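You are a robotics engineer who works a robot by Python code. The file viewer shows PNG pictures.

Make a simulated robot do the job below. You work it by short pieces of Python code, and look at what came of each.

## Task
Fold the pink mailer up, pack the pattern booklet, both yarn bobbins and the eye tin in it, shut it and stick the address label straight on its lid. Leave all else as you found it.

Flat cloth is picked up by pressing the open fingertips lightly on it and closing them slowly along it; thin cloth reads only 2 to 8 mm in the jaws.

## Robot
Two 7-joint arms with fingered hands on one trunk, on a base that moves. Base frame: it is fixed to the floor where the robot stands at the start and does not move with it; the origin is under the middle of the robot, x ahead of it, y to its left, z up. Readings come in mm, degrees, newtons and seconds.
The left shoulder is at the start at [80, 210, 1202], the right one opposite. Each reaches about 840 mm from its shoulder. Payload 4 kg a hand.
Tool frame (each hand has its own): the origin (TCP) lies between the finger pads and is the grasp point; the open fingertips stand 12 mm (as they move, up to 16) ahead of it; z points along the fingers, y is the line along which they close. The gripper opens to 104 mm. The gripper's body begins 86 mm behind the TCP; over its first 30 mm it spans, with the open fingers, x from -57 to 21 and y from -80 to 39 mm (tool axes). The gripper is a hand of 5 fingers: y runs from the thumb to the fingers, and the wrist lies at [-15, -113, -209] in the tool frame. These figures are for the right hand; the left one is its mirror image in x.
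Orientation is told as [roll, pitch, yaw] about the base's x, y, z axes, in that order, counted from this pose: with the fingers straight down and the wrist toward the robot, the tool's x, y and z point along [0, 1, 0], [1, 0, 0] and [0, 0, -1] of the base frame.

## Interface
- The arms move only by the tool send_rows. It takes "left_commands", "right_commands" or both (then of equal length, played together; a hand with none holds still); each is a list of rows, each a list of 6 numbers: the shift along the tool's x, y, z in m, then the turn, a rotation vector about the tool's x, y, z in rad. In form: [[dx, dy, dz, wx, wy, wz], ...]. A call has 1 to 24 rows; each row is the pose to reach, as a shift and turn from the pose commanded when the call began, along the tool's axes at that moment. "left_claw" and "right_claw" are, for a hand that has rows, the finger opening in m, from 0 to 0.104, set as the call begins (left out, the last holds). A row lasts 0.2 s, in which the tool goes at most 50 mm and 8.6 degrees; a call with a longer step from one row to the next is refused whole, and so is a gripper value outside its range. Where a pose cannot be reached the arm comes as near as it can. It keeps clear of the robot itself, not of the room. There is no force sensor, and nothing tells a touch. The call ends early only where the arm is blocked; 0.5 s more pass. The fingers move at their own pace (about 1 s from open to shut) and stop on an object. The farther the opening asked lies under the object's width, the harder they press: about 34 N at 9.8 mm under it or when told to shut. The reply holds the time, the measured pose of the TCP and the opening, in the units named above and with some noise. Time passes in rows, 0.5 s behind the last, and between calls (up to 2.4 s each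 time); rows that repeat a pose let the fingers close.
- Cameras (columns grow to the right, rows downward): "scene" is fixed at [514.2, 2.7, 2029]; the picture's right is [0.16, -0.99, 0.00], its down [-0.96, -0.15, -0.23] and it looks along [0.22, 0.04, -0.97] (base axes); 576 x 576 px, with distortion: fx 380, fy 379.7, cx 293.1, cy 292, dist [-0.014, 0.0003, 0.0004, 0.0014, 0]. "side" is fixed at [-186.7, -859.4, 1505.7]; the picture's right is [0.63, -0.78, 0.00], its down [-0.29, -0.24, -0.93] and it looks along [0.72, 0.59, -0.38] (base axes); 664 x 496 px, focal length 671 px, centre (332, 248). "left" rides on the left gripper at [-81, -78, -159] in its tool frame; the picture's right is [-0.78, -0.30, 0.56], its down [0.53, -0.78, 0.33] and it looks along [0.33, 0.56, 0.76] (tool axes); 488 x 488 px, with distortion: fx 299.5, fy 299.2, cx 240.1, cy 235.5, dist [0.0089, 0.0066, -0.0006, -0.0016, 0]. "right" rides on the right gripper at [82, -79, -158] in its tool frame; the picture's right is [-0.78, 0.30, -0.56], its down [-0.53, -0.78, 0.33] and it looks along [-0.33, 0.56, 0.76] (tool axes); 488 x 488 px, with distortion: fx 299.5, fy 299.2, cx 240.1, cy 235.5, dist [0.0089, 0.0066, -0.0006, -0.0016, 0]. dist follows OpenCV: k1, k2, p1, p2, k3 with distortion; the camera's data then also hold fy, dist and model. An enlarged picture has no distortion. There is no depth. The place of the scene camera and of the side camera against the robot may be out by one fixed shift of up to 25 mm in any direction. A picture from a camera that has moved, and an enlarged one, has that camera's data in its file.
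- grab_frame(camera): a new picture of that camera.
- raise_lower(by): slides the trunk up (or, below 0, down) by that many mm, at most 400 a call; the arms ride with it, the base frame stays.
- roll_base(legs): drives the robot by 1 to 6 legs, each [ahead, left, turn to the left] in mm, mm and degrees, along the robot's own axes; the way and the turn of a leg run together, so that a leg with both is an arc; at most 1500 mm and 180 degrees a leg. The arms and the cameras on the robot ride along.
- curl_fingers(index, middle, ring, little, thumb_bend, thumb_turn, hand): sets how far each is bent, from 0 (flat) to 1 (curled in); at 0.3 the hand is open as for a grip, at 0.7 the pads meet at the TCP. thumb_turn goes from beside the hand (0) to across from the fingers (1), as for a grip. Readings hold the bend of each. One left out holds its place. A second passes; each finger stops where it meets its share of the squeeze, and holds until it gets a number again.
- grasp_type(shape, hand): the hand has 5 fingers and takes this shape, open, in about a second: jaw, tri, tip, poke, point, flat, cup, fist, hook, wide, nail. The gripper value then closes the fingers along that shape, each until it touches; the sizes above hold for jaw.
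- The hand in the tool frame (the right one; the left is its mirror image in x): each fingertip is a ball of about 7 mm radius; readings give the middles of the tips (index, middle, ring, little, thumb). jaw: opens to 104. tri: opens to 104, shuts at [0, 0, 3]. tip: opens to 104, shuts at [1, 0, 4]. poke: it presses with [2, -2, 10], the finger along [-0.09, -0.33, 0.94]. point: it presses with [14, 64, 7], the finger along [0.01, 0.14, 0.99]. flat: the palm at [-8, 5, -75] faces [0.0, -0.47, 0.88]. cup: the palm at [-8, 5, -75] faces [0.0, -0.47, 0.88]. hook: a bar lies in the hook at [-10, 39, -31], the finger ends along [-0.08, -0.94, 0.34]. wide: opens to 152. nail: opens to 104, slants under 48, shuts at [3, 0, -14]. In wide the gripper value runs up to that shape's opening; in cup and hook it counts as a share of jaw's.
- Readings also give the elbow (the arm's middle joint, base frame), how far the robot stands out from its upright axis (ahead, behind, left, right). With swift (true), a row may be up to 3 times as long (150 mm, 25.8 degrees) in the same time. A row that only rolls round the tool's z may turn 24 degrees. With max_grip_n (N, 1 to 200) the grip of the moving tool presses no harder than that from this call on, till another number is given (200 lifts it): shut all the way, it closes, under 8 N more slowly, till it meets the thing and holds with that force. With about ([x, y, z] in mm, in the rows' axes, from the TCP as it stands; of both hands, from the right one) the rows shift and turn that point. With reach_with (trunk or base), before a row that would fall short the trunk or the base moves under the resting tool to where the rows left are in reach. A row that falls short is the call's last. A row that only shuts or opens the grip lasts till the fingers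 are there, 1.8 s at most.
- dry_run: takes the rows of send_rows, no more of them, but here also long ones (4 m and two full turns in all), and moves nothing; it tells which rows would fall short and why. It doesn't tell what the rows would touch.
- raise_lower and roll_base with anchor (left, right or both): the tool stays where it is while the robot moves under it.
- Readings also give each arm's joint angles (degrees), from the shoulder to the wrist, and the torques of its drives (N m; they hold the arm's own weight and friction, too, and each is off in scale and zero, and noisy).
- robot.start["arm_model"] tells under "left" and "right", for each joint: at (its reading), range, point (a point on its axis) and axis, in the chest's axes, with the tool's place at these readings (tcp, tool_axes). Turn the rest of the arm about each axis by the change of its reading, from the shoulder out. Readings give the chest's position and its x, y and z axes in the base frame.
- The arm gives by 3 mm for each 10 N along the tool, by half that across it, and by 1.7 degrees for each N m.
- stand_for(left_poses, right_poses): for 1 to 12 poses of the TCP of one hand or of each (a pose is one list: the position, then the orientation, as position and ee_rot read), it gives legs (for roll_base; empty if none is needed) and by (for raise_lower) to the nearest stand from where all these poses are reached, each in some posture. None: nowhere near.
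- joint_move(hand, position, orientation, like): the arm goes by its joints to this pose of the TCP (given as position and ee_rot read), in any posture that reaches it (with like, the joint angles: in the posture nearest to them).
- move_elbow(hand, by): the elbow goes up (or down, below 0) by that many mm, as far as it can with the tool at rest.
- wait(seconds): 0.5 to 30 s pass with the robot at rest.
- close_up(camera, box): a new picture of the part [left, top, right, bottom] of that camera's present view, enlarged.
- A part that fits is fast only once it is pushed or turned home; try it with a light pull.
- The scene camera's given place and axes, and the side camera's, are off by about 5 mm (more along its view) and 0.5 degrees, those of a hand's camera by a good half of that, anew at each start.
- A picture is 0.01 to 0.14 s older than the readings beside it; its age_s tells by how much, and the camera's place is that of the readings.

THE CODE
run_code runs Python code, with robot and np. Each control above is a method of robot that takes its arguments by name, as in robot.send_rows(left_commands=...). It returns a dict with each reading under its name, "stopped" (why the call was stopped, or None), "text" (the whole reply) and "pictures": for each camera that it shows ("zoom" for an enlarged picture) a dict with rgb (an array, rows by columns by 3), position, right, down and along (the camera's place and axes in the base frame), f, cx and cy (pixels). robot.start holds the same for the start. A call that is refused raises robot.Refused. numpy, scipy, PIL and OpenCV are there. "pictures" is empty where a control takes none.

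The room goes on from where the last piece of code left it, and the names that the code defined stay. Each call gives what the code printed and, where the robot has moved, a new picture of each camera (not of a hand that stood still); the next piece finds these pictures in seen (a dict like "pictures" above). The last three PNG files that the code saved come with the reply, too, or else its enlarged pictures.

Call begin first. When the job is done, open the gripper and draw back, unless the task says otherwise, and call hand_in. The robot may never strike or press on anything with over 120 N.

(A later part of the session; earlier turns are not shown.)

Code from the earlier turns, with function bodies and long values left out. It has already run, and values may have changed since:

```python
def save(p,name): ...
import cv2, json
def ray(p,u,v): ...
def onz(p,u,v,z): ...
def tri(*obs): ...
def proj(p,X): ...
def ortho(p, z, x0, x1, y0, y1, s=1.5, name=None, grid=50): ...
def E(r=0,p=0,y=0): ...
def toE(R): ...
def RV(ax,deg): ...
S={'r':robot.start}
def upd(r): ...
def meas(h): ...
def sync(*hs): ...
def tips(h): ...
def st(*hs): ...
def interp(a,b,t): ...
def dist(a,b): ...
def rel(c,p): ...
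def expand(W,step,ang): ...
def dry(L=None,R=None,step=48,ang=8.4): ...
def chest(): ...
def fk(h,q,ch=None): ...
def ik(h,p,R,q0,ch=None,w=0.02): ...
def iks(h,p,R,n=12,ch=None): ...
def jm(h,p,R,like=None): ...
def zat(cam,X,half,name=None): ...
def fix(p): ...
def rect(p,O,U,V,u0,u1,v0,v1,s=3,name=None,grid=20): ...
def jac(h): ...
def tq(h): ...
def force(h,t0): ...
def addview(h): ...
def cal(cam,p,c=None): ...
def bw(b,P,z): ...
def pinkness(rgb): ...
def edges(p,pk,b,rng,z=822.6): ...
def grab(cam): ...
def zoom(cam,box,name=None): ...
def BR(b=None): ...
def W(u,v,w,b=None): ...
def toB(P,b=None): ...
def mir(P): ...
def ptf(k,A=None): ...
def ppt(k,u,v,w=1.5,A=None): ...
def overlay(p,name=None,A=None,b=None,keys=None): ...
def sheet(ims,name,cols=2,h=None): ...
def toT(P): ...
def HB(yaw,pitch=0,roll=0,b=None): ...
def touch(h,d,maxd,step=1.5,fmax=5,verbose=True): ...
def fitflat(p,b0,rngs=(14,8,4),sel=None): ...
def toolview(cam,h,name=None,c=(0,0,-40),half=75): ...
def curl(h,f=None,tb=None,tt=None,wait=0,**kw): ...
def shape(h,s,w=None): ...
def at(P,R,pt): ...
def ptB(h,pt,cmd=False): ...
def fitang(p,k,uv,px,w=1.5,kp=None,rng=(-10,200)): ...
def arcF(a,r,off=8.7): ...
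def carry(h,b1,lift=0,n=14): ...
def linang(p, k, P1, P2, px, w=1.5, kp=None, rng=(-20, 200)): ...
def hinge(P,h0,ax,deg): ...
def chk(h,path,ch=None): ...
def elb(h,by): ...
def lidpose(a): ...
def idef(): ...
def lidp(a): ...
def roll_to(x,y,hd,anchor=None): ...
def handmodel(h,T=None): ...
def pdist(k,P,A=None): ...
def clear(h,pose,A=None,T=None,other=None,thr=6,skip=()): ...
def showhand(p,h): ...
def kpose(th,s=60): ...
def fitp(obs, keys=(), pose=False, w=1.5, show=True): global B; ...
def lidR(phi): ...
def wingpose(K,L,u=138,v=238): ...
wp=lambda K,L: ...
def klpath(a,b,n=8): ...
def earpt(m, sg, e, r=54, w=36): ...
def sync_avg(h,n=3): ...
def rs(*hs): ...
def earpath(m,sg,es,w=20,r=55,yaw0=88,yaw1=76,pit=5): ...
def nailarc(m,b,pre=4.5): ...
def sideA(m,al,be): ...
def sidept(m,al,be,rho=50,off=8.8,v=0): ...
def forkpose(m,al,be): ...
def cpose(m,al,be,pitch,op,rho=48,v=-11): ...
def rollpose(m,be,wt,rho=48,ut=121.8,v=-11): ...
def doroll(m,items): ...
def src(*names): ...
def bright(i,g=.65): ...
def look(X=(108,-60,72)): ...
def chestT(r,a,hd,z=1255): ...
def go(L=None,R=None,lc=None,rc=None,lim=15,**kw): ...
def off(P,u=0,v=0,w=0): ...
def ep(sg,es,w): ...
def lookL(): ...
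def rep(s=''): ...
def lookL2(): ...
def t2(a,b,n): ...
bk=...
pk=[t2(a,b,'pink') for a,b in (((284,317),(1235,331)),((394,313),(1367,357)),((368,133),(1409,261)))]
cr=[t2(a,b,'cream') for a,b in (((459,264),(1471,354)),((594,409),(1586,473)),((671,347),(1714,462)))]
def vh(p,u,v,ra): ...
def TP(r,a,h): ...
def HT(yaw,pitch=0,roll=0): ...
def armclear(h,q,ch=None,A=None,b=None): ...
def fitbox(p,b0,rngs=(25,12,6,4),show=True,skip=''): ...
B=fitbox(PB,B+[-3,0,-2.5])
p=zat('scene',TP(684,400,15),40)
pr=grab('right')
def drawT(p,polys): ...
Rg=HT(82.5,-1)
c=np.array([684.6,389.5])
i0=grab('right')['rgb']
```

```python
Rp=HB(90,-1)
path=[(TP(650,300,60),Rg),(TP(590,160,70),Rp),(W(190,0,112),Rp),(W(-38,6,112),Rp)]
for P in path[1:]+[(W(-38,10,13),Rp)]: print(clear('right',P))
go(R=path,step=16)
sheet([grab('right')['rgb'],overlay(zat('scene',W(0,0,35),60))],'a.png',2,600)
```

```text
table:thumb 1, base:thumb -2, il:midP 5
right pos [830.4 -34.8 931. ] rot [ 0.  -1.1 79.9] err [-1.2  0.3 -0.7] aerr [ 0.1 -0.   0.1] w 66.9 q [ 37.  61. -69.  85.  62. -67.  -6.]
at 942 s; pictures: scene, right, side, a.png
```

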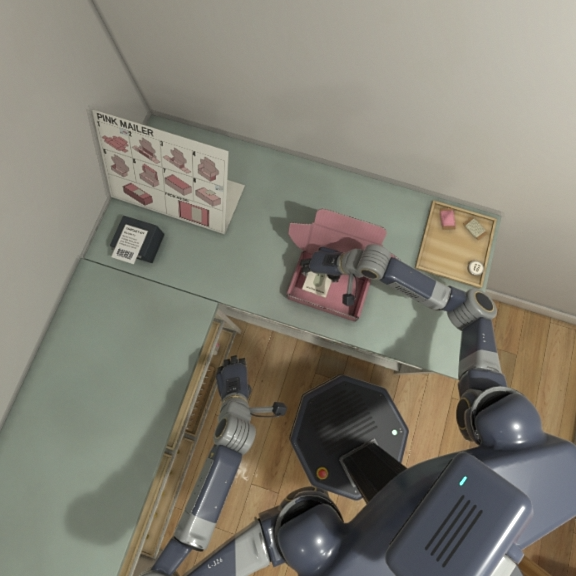

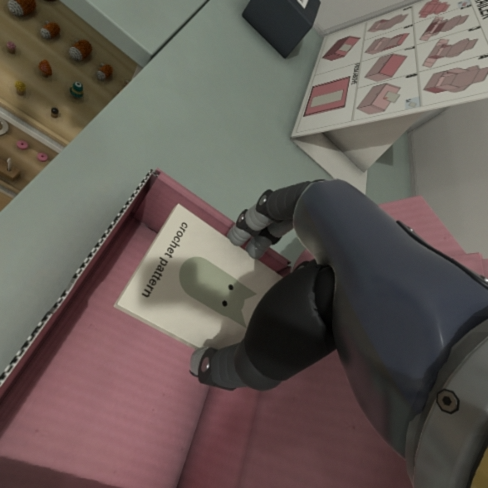

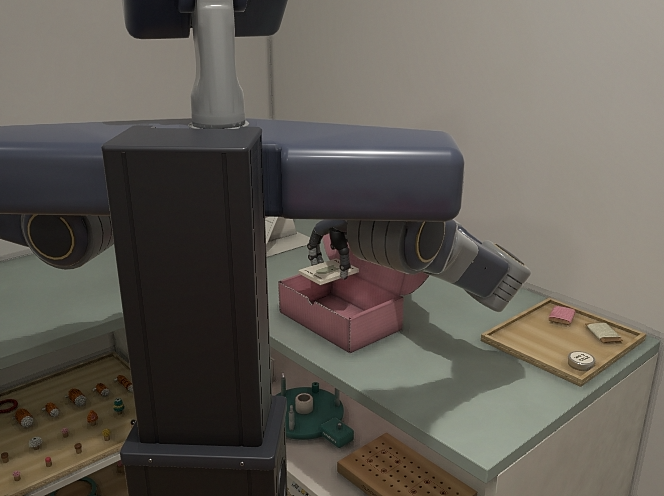

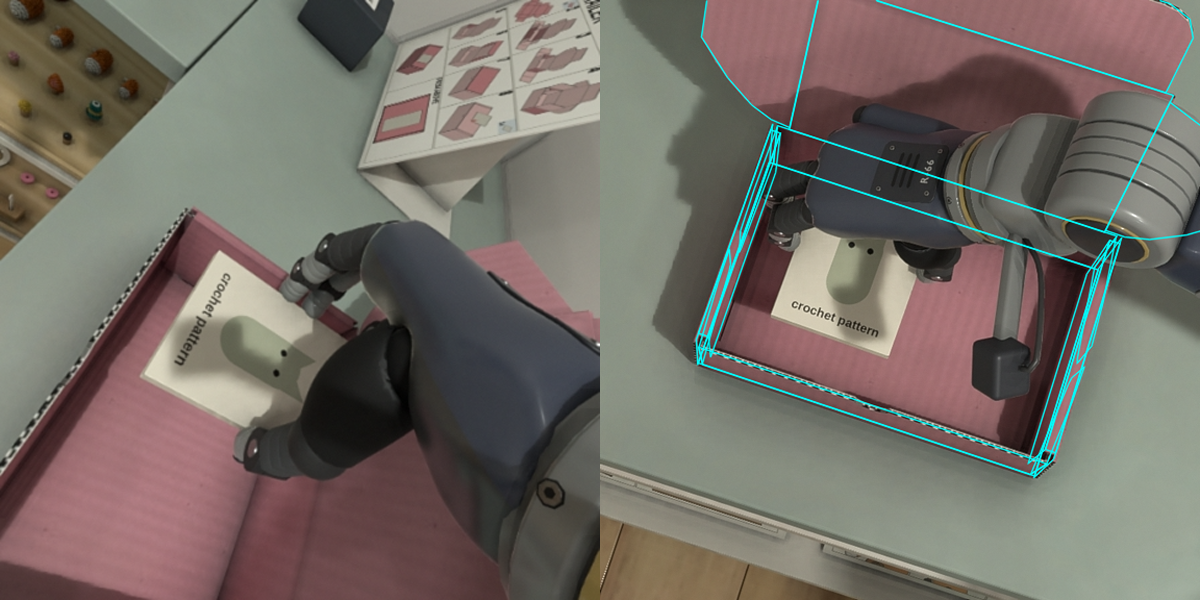

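```python
go(R=[(W(-35,8,70),Rp),(W(-35,14,30),Rp)],step=14,quiet=True)
go(R=[(W(-35,14,13.8),Rp)],step=5,hold=1)
go(rc=82,hold=3,quiet=True)
go(R=[(W(-35,12,40),Rp),(W(-33,2,120),Rp)],step=20,quiet=True)
go(R=[(W(140,-10,130),HB(60))],quiet=True,rc=68)
p=zat('scene',W(0,0,35),60); b=fitbox(p,B,(8,4))
sheet([grab('right')['rgb'],overlay(p)],'a.png',2,600)
pp=[(TP(560,250,150),HT(10)),(TP(642.4,440,110),HT(-40)),(TP(642.4,499.5,70),HT(-45)),(TP(642.4,499.5,19),HT(-45))]
q=np.array(S['r']['right_joint angles'])
for P in pp:
    q,e,mg=ik('right',*P,q); print(q.round(),round(e,1),round(mg),toT(fk('right',q)[2][3]).round(),armclear('right',q),'|',clear('right',P))
```

```text
right pos [839.9 -39.2 834.9] rot [ 0.  -1.1 79.9] err [1.  0.3 1.4] aerr [ 0.1 -0.   0.1] w 67.0 q [ 39.  52. -75.  77.  58. -56. -14.]
fitbox [818.9 -71.4 -10.2] T [325. 149.] 45 0.11
[ 79.  84. -92. 117.  48. -81.  76.] 0.0 28 [895. 123. 352.] upper:wr 375, fore:wr 178, wr:wr 115 | 
[ 62.  80. -89.  67.  43. -87.  91.] 0.0 28 [821. 162. 330.] upper:wr 311, fore:T 131, wr:T 131 | 
[ 48.  70. -66.  41.  22. -82.  80.] 0.0 33 [748. 164. 272.] upper:wr 224, fore:wr 138, wr:T 149 | 
[ 42.  61. -42.  35.   0. -77.  75.] 0.0 33 [712. 142. 223.] upper:wr 187, fore:wr 104, wr:wr 140 |
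at 951 s; pictures: scene, right, side, a.png
```

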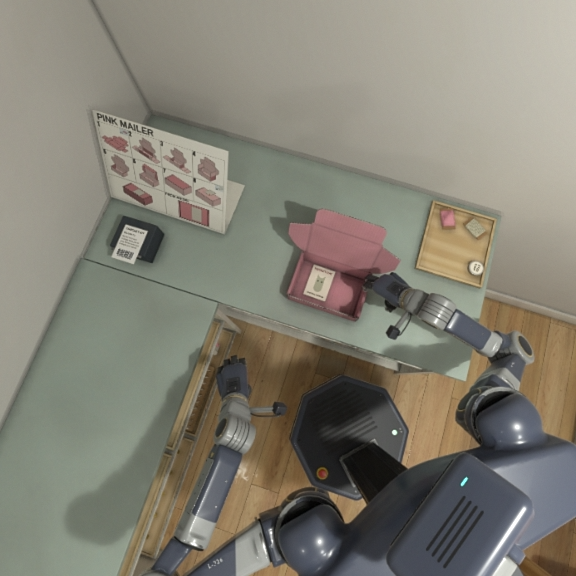

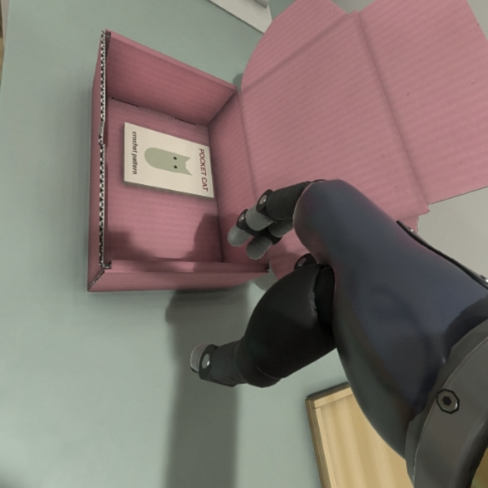

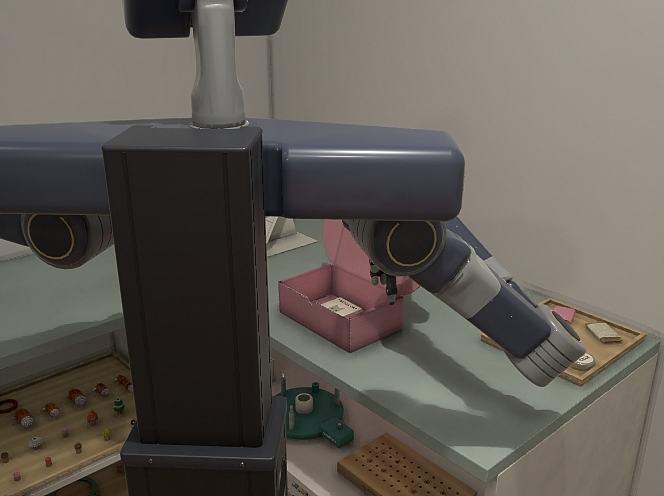

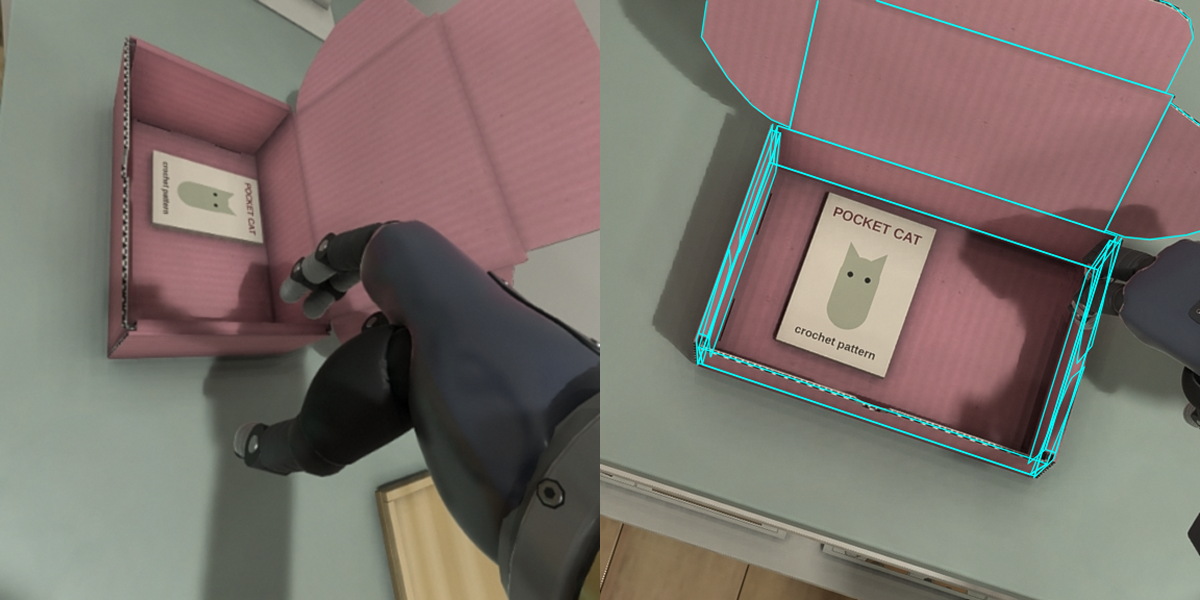

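```python
Rg=HT(-52,-1); c=np.array([643.2,497.])
go(R=[(TP(560,170,150),HT(30)),(TP(590,280,140),HT(-5)),(TP(642,440,100),HT(-42)),(TP(*c,60),Rg)],rc=70)
print(toT(S['r']['right_elbow']),[toT(x).round(1).tolist() for x in tips('right')[[0,1,4]]])
pk4=[pk[0],pk[1],pk[2],pk[0]+pk[2]-pk[1]]
sheet([drawT(zat('scene',TP(*c,15),30),[pk4]),drawT(grab('right'),[pk4]),zat('side',TP(*c,35),45)['rgb']],'a.png',3,560)
```

```text
right pos [1116.  -438.4  880.9] rot [ -0.1  -0.7 -60.4] err [-0.5 -0.8  1.2] aerr [0.2 0.2 0.1] w 69.9 q [ 44.  67. -56.  36.  12. -85.  83.]
[723.9 159.8 256.5] [[672.0, 529.1, 57.9], [682.3, 516.0, 58.0], [610.1, 470.4, 57.3]]
at 956 s; pictures: scene, right, side, a.png
```

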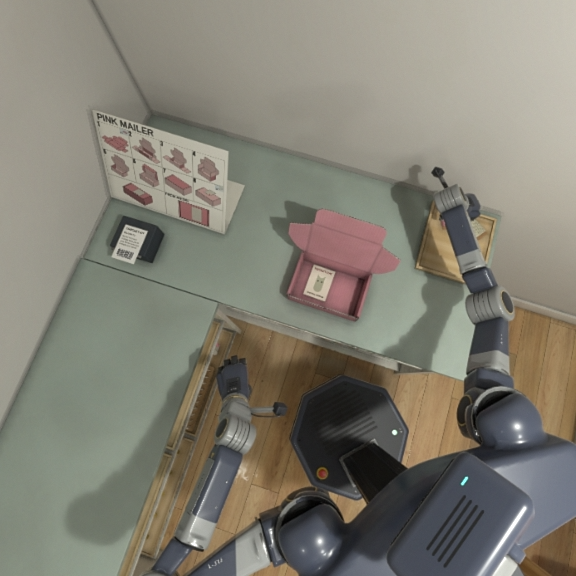

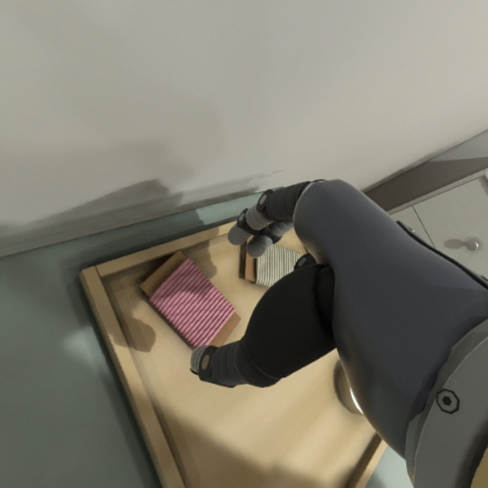

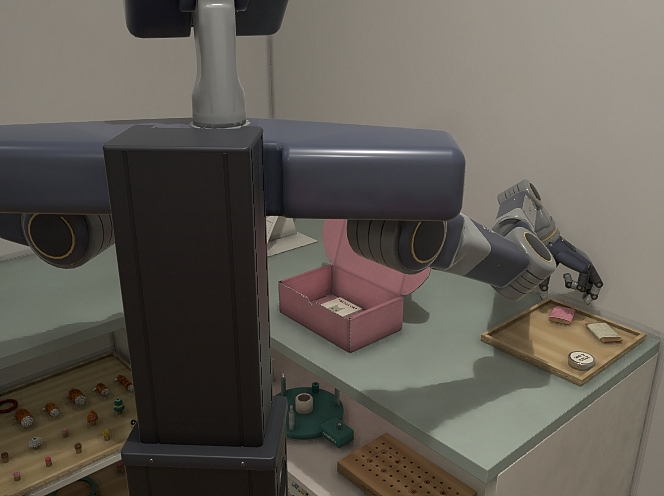

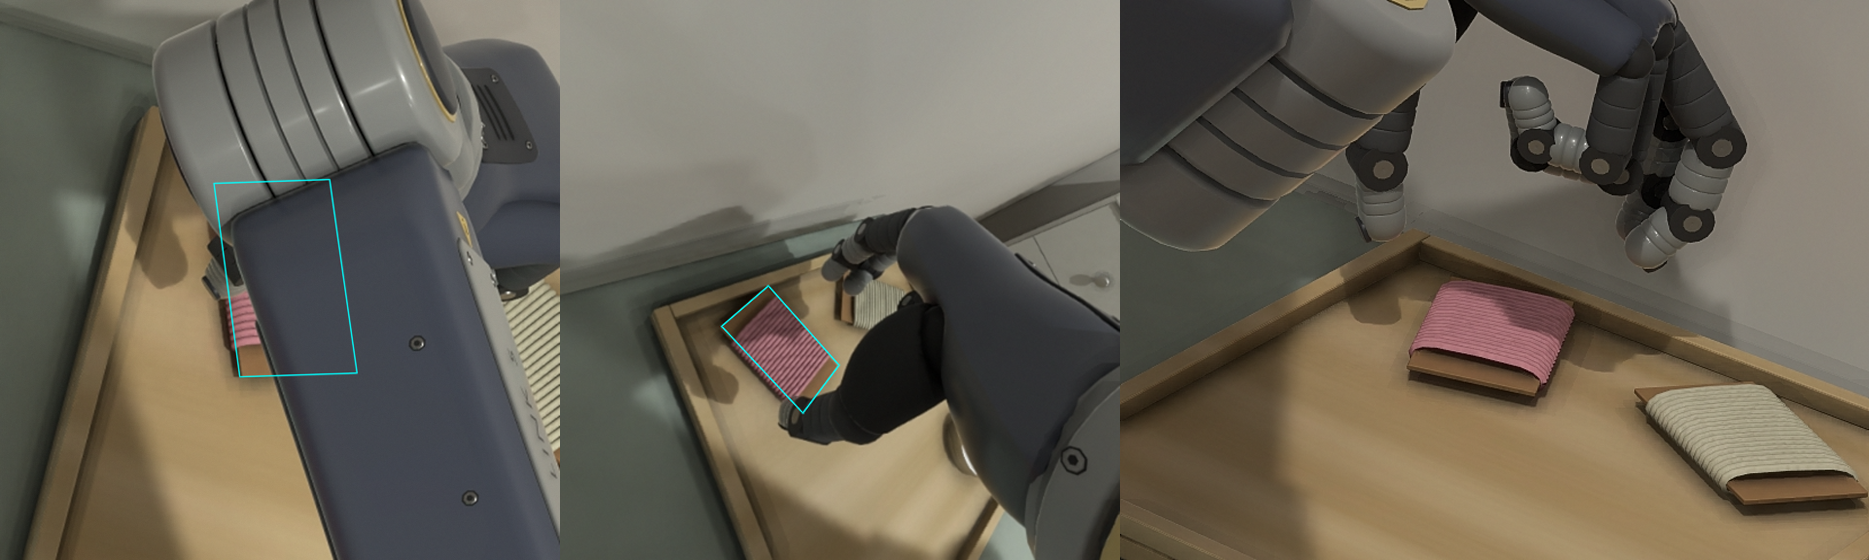

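```python
go(R=[(TP(*c,30),Rg)],step=12,quiet=True); go(R=[(TP(*c,18.8),Rg)],step=5,hold=1,quiet=True)
print([toT(x).round(1).tolist() for x in tips('right')[[0,1,4]]])
go(rc=25,max_grip_n=8,hold=8,quiet=True); print(S['r']['right_grip_width'],[toT(x).round(1).tolist() for x in tips('right')[[0,1,4]]])
i0=zat('side',TP(*c,25),35)['rgb']
go(R=[(TP(c[0],c[1]-4,45),Rg)],step=6,hold=1,quiet=True); print(S['r']['right_grip_width'])
sheet([i0,grab('right')['rgb'],zat('side',TP(*c,35),35)['rgb']],'a.png',3,520)
```

```text
[[669.8, 529.7, 18.0], [680.1, 516.6, 18.1], [607.9, 471.0, 17.2]]
41.2 [[657.5, 521.0, 17.4], [666.0, 505.0, 18.8], [616.9, 478.3, 18.4]]
41.3
at 963 s; pictures: scene, right, side, a.png
```

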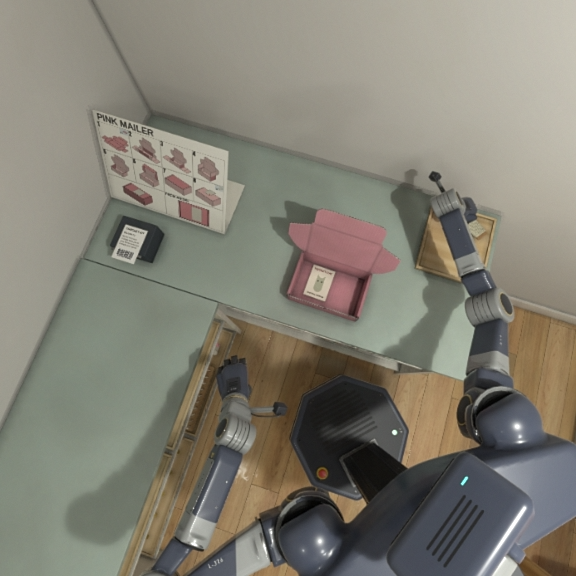

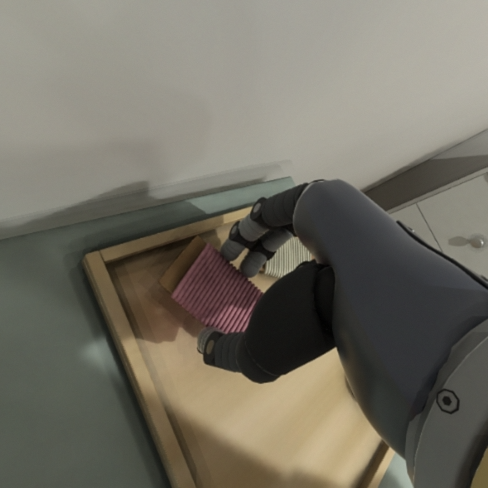

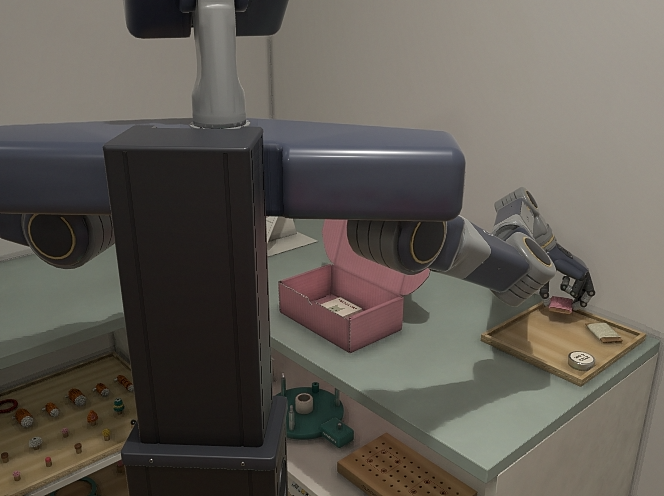

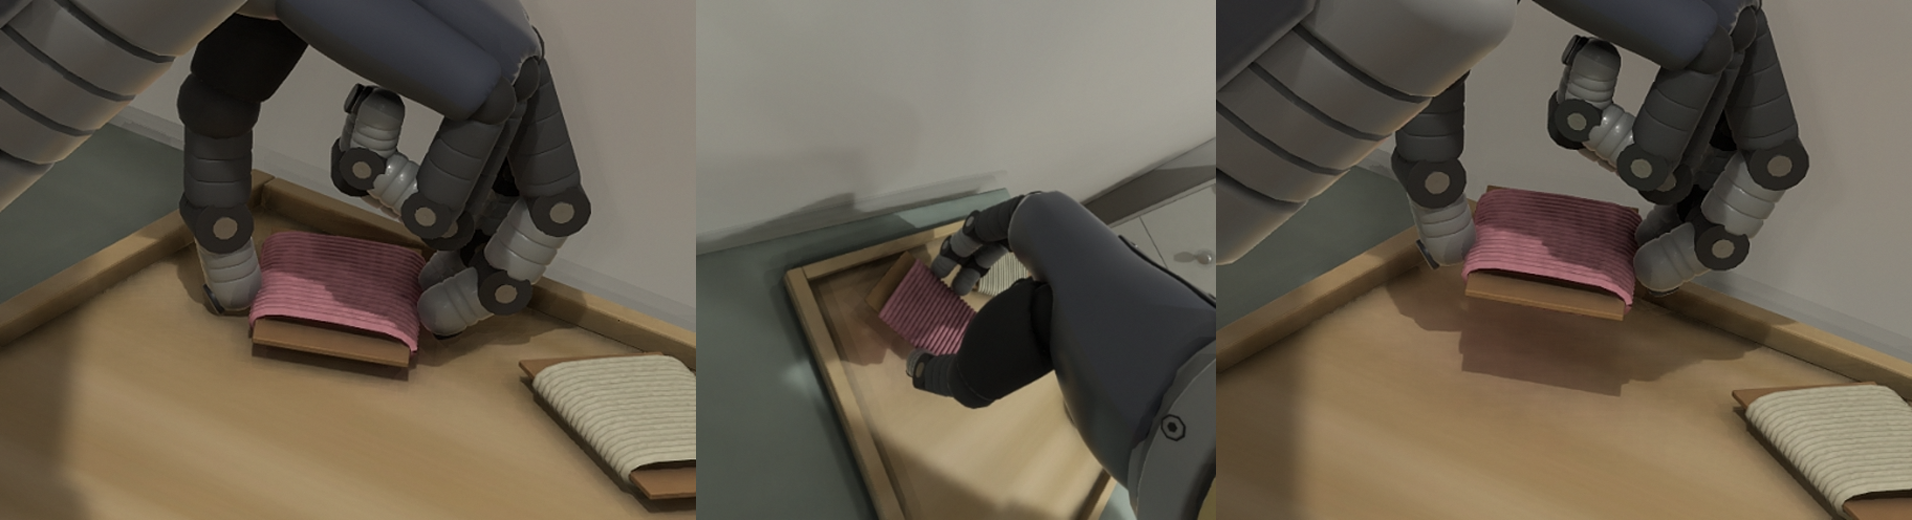

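```python
go(R=[(TP(645,430,70),HT(-42,-1)),(TP(620,290,90),HT(0,-1)),(TP(570,170,115),HT(45,-1)),(W(150,0,118),Rp),(W(-33,4,118),Rp)],step=20,quiet=True)
print(S['r']['right_grip_width']); i0=grab('right')['rgb']
if S['r']['right_grip_width']>35:
    go(R=[(W(-33,8,70),Rp),(W(-33,13,36),Rp)],step=14,quiet=True)
    go(R=[(W(-33,13,22),Rp)],step=5,hold=1)
    go(rc=62,hold=3,quiet=True)
    go(R=[(W(-33,12,45),Rp),(W(-30,2,120),Rp)],step=20,quiet=True)
    go(R=[(W(150,-10,130),HB(60))],quiet=True,rc=66)
p=zat('scene',W(0,0,35),60)
sheet([i0,grab('right')['rgb'],overlay(p)],'a.png',3,560)
```

```text
41.2
right pos [837.5 -42.3 843.3] rot [ 0.  -1.  79.9] err [-0.1 -1.   1.6] aerr [ 0.  -0.   0.1] w 40.6 q [ 40.  55. -79.  79.  60. -55. -11.]
at 981 s; pictures: scene, right, side, a.png
```

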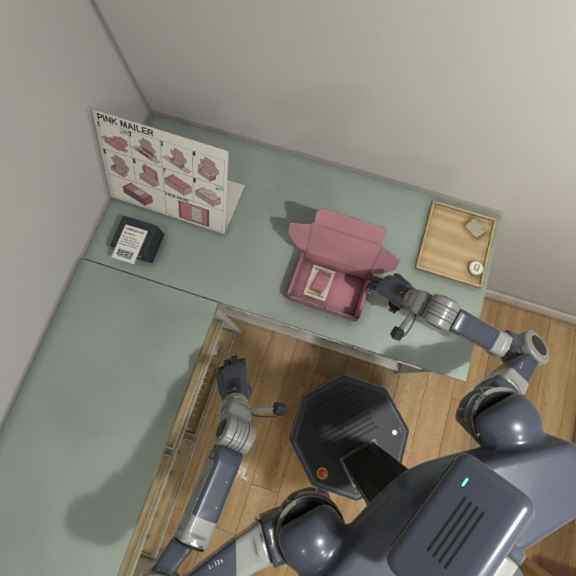

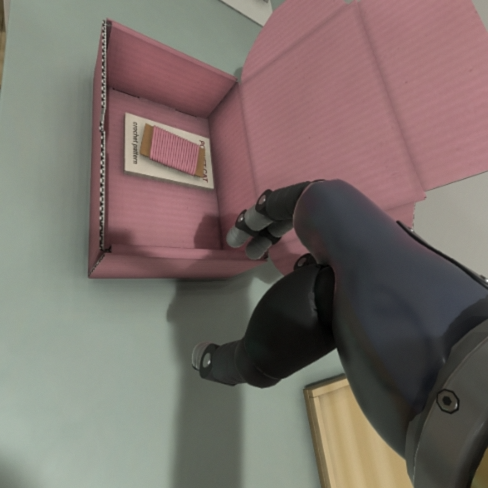

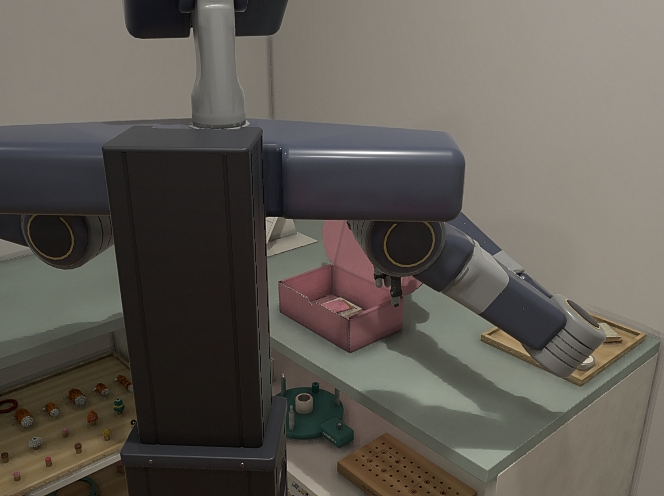

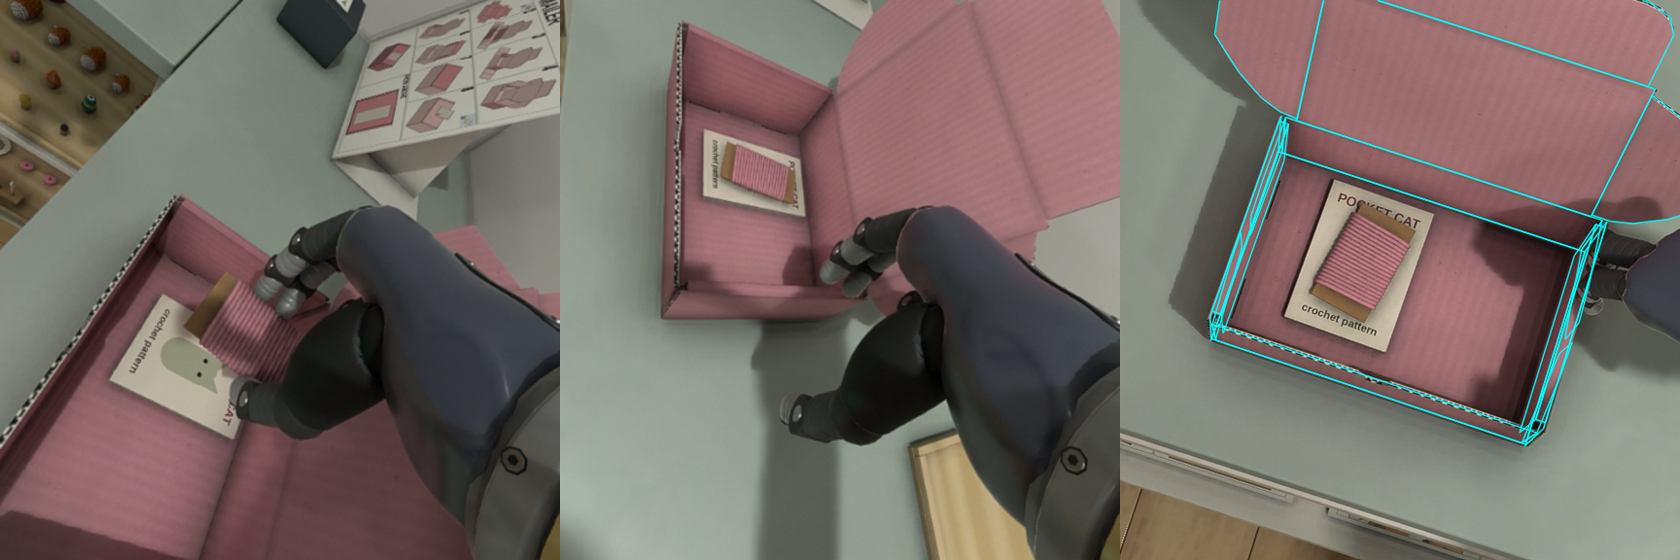

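```python
Rg=HT(-35,-1); c=np.array([737.,493.3])
go(R=[(TP(580,170,150),HT(30)),(TP(650,290,130),HT(-5)),(TP(725,440,90),HT(-30)),(TP(*c,50),Rg)],rc=62)
cr4=[cr[0],cr[1],cr[2],cr[0]+cr[2]-cr[1]]
i0=drawT(grab('right'),[cr4])
go(R=[(TP(*c,30),Rg)],step=12,quiet=True); go(R=[(TP(*c,18.3),Rg)],step=5,hold=1,quiet=True)
print([toT(x).round(1).tolist() for x in tips('right')[[0,1,4]]])
go(rc=25,max_grip_n=8,hold=7,quiet=True); print(S['r']['right_grip_width'],[toT(x).round(1).tolist() for x in tips('right')[[0,1,4]]])
go(R=[(TP(c[0],c[1]-3,45),Rg)],step=6,hold=1,quiet=True); print(S['r']['right_grip_width'])
sheet([i0,grab('right')['rgb'],zat('side',TP(*c,35),35)['rgb']],'a.png',3,520)
```

```text
right pos [1100.5 -530.9  869.6] rot [ -0.3  -0.9 -43.6] err [ 1.6 -1.1 -0.1] aerr [-0.1  0.3 -0.1] w 61.4 q [ 67.  63. -66.  54.  21. -73.  65.]
[[749.2, 528.4, 17.6], [762.8, 519.8, 17.3], [712.6, 460.7, 18.0]]
39.8 [[743.6, 518.6, 15.8], [757.0, 508.9, 15.4], [718.4, 467.8, 15.5]]
39.3
at 991 s; pictures: scene, right, side, a.png
```

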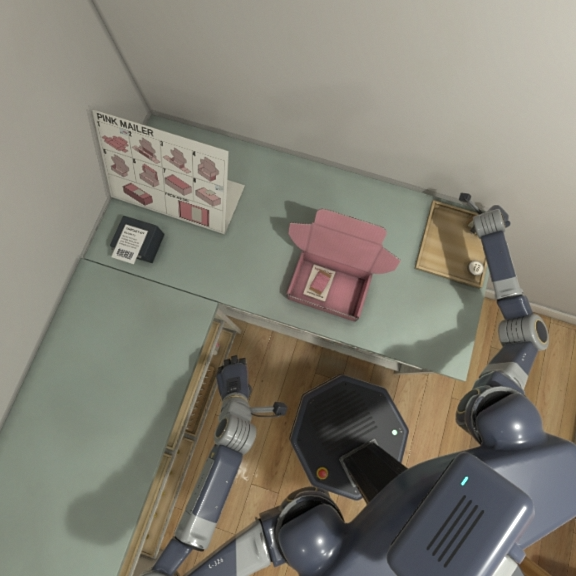

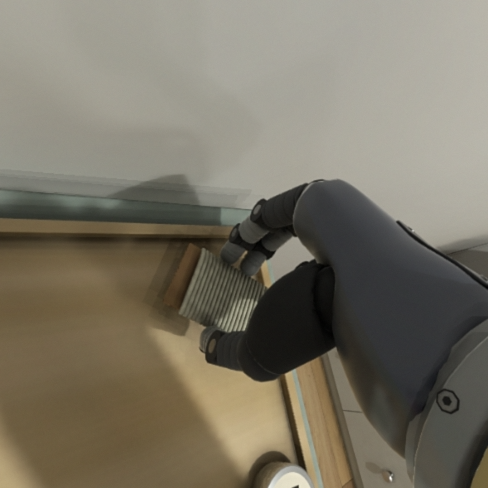

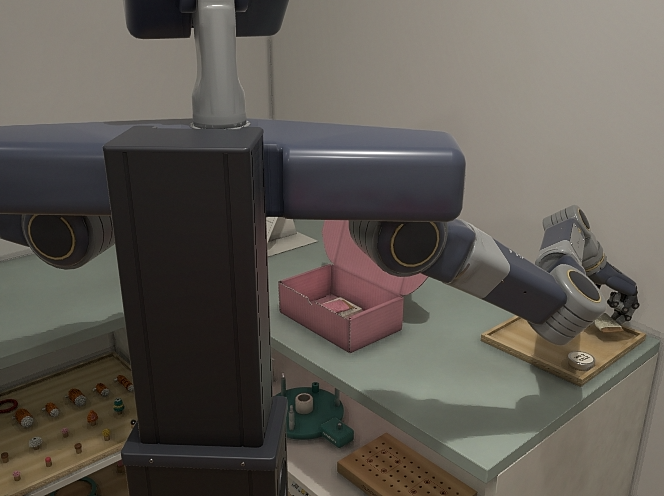

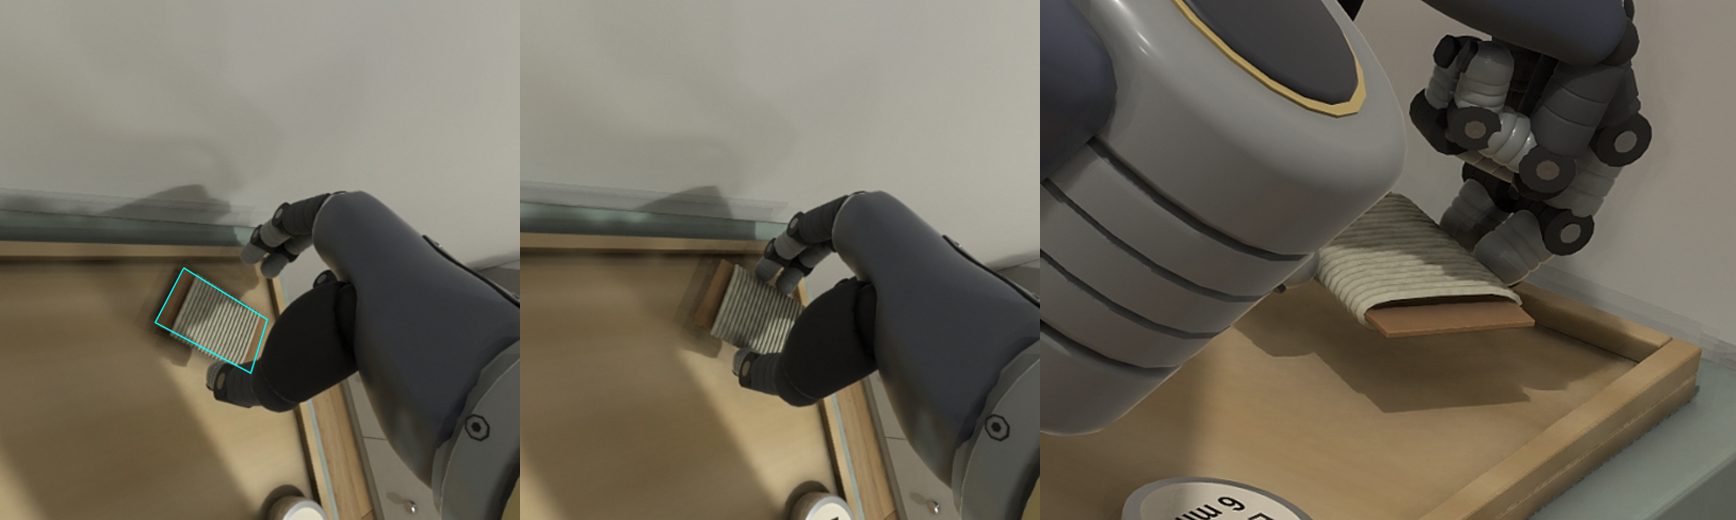

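```python
Rq=HB(0,-1)
path=[(TP(725,430,70),HT(-30,-1)),(TP(660,280,90),HT(0,-1)),(TP(580,165,115),HT(15,-1)),(W(140,0,118),HB(10,-1)),(W(48,5,118),Rq)]
dn=[(W(48,14,70),Rq),(W(48,17,30),Rq),(W(48,17,13.5),Rq)]
TT=np.array(S['r']['right_fingertips']); TT2=TT.copy(); TT2[:2,1]=35; TT2[4,1]=-36
q=np.array(S['r']['right_joint angles'])
for P in path+dn:
    q,e,mg=ik('right',*P,q); print(q.round(),round(e,1),round(mg),toT(fk('right',q)[2][3]).round(),armclear('right',q),'|',clear('right',P,T=TT2))
go(R=path,step=20); print(toT(S['r']['right_elbow']))
sheet([grab('right')['rgb'],overlay(zat('scene',W(0,0,35),60))],'a.png',2,560)
```

```text
[ 68.  46. -46.  76.   3. -85.  51.] 0.0 30 [805.  73. 163.] upper:wr 292, fore:wr 173, wr:wr 174 | 
[ 41.  16.  -5. 115.  -4. -93.   7.] 0.0 22 [708. -50.  87.] upper:or 242, fore:wr 180, wr:wr 145 | 
[ -19.    7.   39.  134.  -10. -101.    4.] 0.0 13 [ 685. -114.   81.] upper:or 255, fore:wr 218, wr:wr 157 | 
[-69.  38.  71. 120. -51. -87.   7.] 0.0 27 [ 552. -201.  141.] upper:F 245, fore:F 186, wr:wr 141 | 
[-70.  63.  77.  98. -79. -70.  25.] 0.0 37 [ 477. -238.  239.] upper:F 294, fore:F 200, wr:F 146 | 
[-68.  53.  78.  95. -72. -69.  29.] 0.0 39 [ 499. -223.  198.] upper:F 267, fore:F 152, wr:F 99 | 
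[-67.  43.  74.  92. -64. -71.  36.] 0.0 40 [ 531. -204.  159.] upper:F 245, fore:F 112, wr:F 60 | K:midP -6, L:midP -2
[-66.  38.  70.  90. -60. -72.  39.] 0.0 41 [ 548. -193.  142.] upper:F 237, fore:F 96, wr:F 43 | table:thumb 2, base:thumb -1, K:midP -6, L:midP 3
right pos [ 814.9 -119.2  936.9] rot [ 0.  -1.  -9.9] err [-0.5  0.3 -0.8] aerr [0.  0.  0.3] w 39.3 q [  27.   60.  -75.   99.   22. -116.   95.]
[652.8 138.2 227.8]
at 999 s; pictures: scene, right, side, a.png
```

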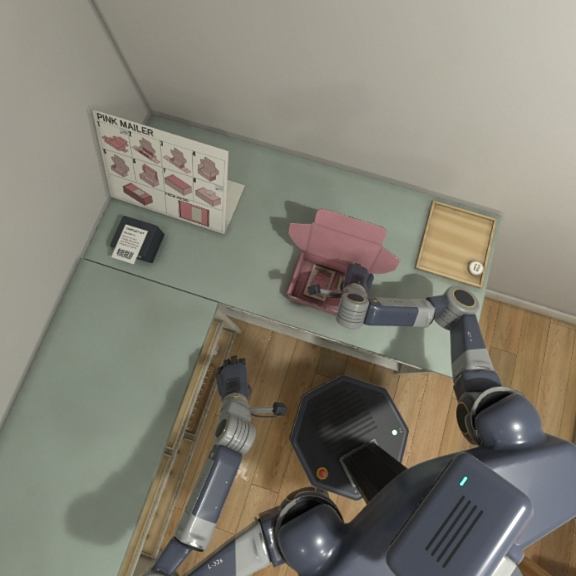

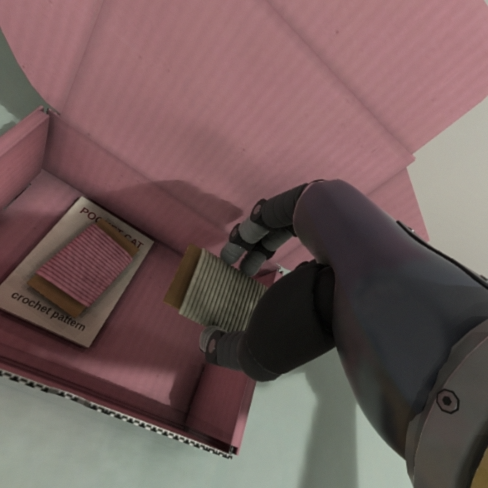

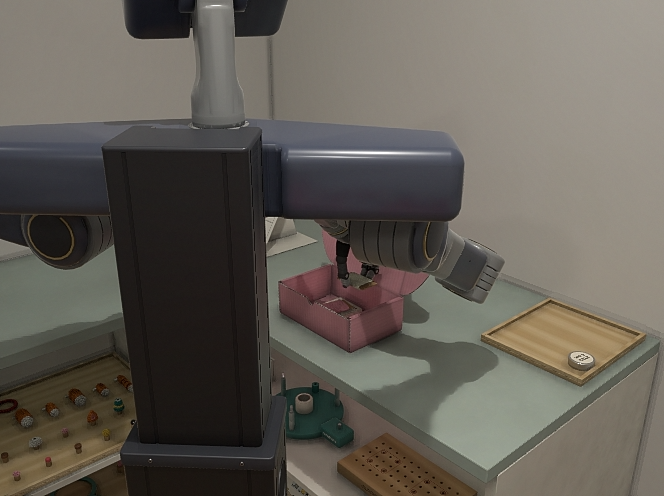

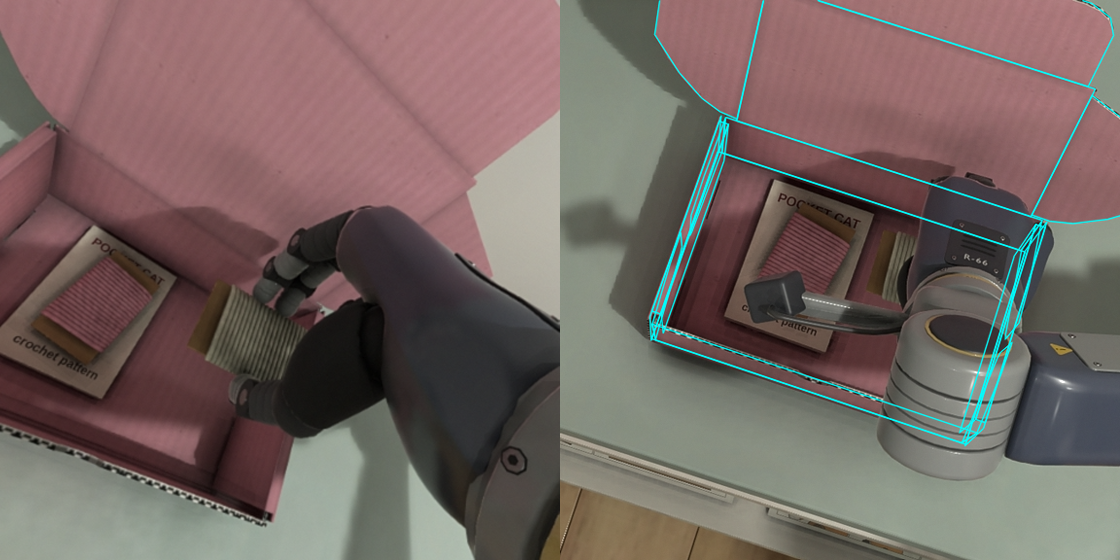

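```python
go(R=[(W(47,7,70),Rq),(W(47,10,30),Rq)],step=14,quiet=True)
go(R=[(W(47,10,13.2),Rq)],step=5,hold=1)
go(rc=54,hold=3,quiet=True)
go(R=[(W(47,8,40),Rq),(W(47,4,100),Rq),(W(70,0,120),HB(20))],step=20,quiet=True)
go(R=[(W(170,-10,130),HB(40))],quiet=True,rc=64)
p=zat('scene',W(0,0,35),60); b=fitbox(p,B,(8,4))
sheet([grab('right')['rgb'],overlay(p)],'a.png',2,560); print(toT(S['r']['right_elbow']))
```

```text
right pos [ 819.9 -119.   835.7] rot [ 0.1 -0.9 -9.8] err [-0.6  0.4  2.8] aerr [0.1 0.1 0.4] w 39.8 q [  31.   51.  -86.   91.   13. -101.   98.]
fitbox [822.5 -71.6  -9.6] T [325. 152.] 50 0.1
[854.7  99.9 229.7]
at 1008 s; pictures: scene, right, side, a.png
```

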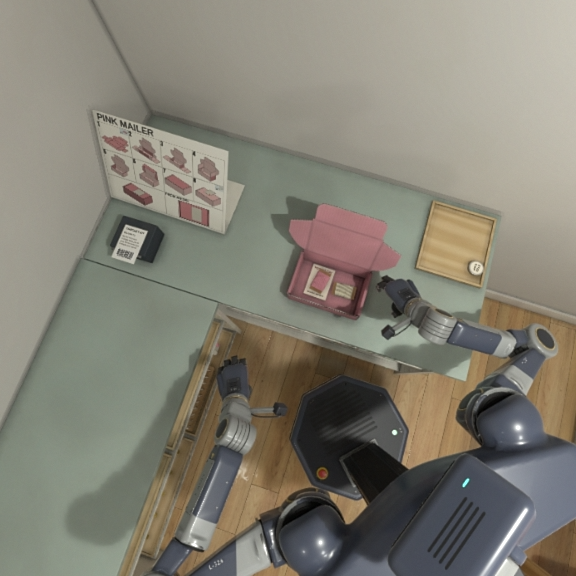

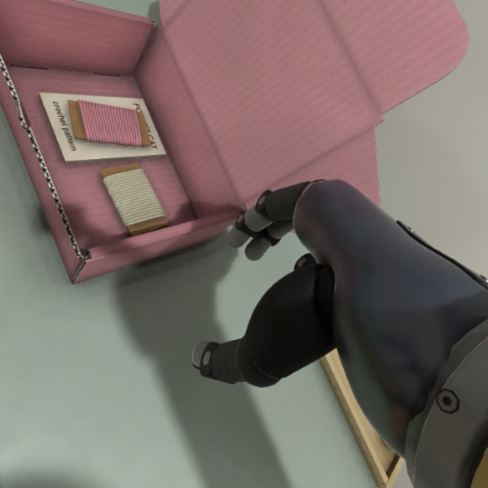

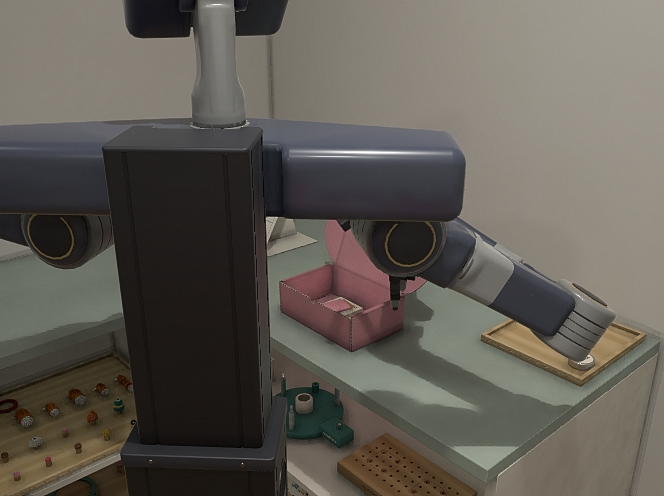

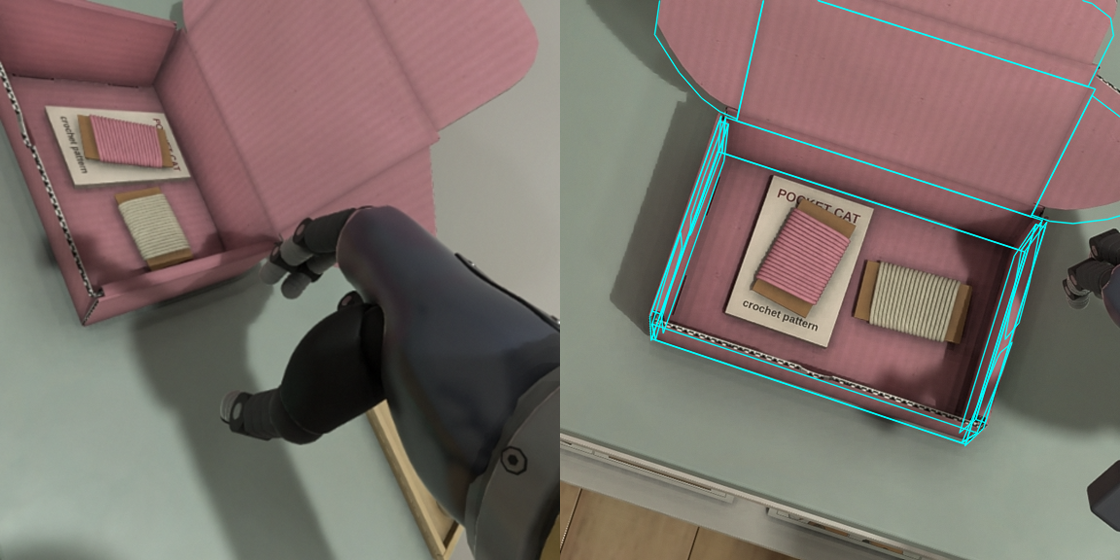

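```python
B=b.copy()
im=rect(p,W(0,0,10),BR()[:,0],BR()[:,1],-115,115,-75,75,3,'b.png',20)
Rz=HB(100,0)
go(R=[(W(120,-25,125),HB(75)),(W(46,-38,110),Rz)],rc=30,quiet=True)
print(S['r']['right_fingertips'],clear('right',(W(46,-38,15.5),Rz)),'|',clear('right',(W(46,8,15.5),Rz)))
go(R=[(W(46,-38,40),Rz),(W(46,-38,15.5),Rz)],step=14,quiet=True)
go(R=[(W(46,8,15.5),Rz)],step=6,quiet=True)
go(R=[(W(46,-2,18),Rz),(W(46,-10,110),Rz),(W(170,-10,130),HB(50))],step=22,quiet=True)
p=zat('scene',W(0,0,35),60); b=fitbox(p,B,(8,4))
sheet([grab('right')['rgb'],overlay(p)],'a.png',2,560)
```

```text
[[8.2, 22.3, 4.7], [-9.3, 22.0, 3.1], [-25.1, -6.2, -55.0], [-36.4, -8.1, -61.9], [0.3, -22.4, 2.9]] table:idx 3, base:idx 0 | table:idx 3, base:idx 0
fitbox [822.5 -71.5  -9.7] T [325. 152.] 50 0.08
at 1017 s; pictures: scene, right, side, b.png, a.png
```

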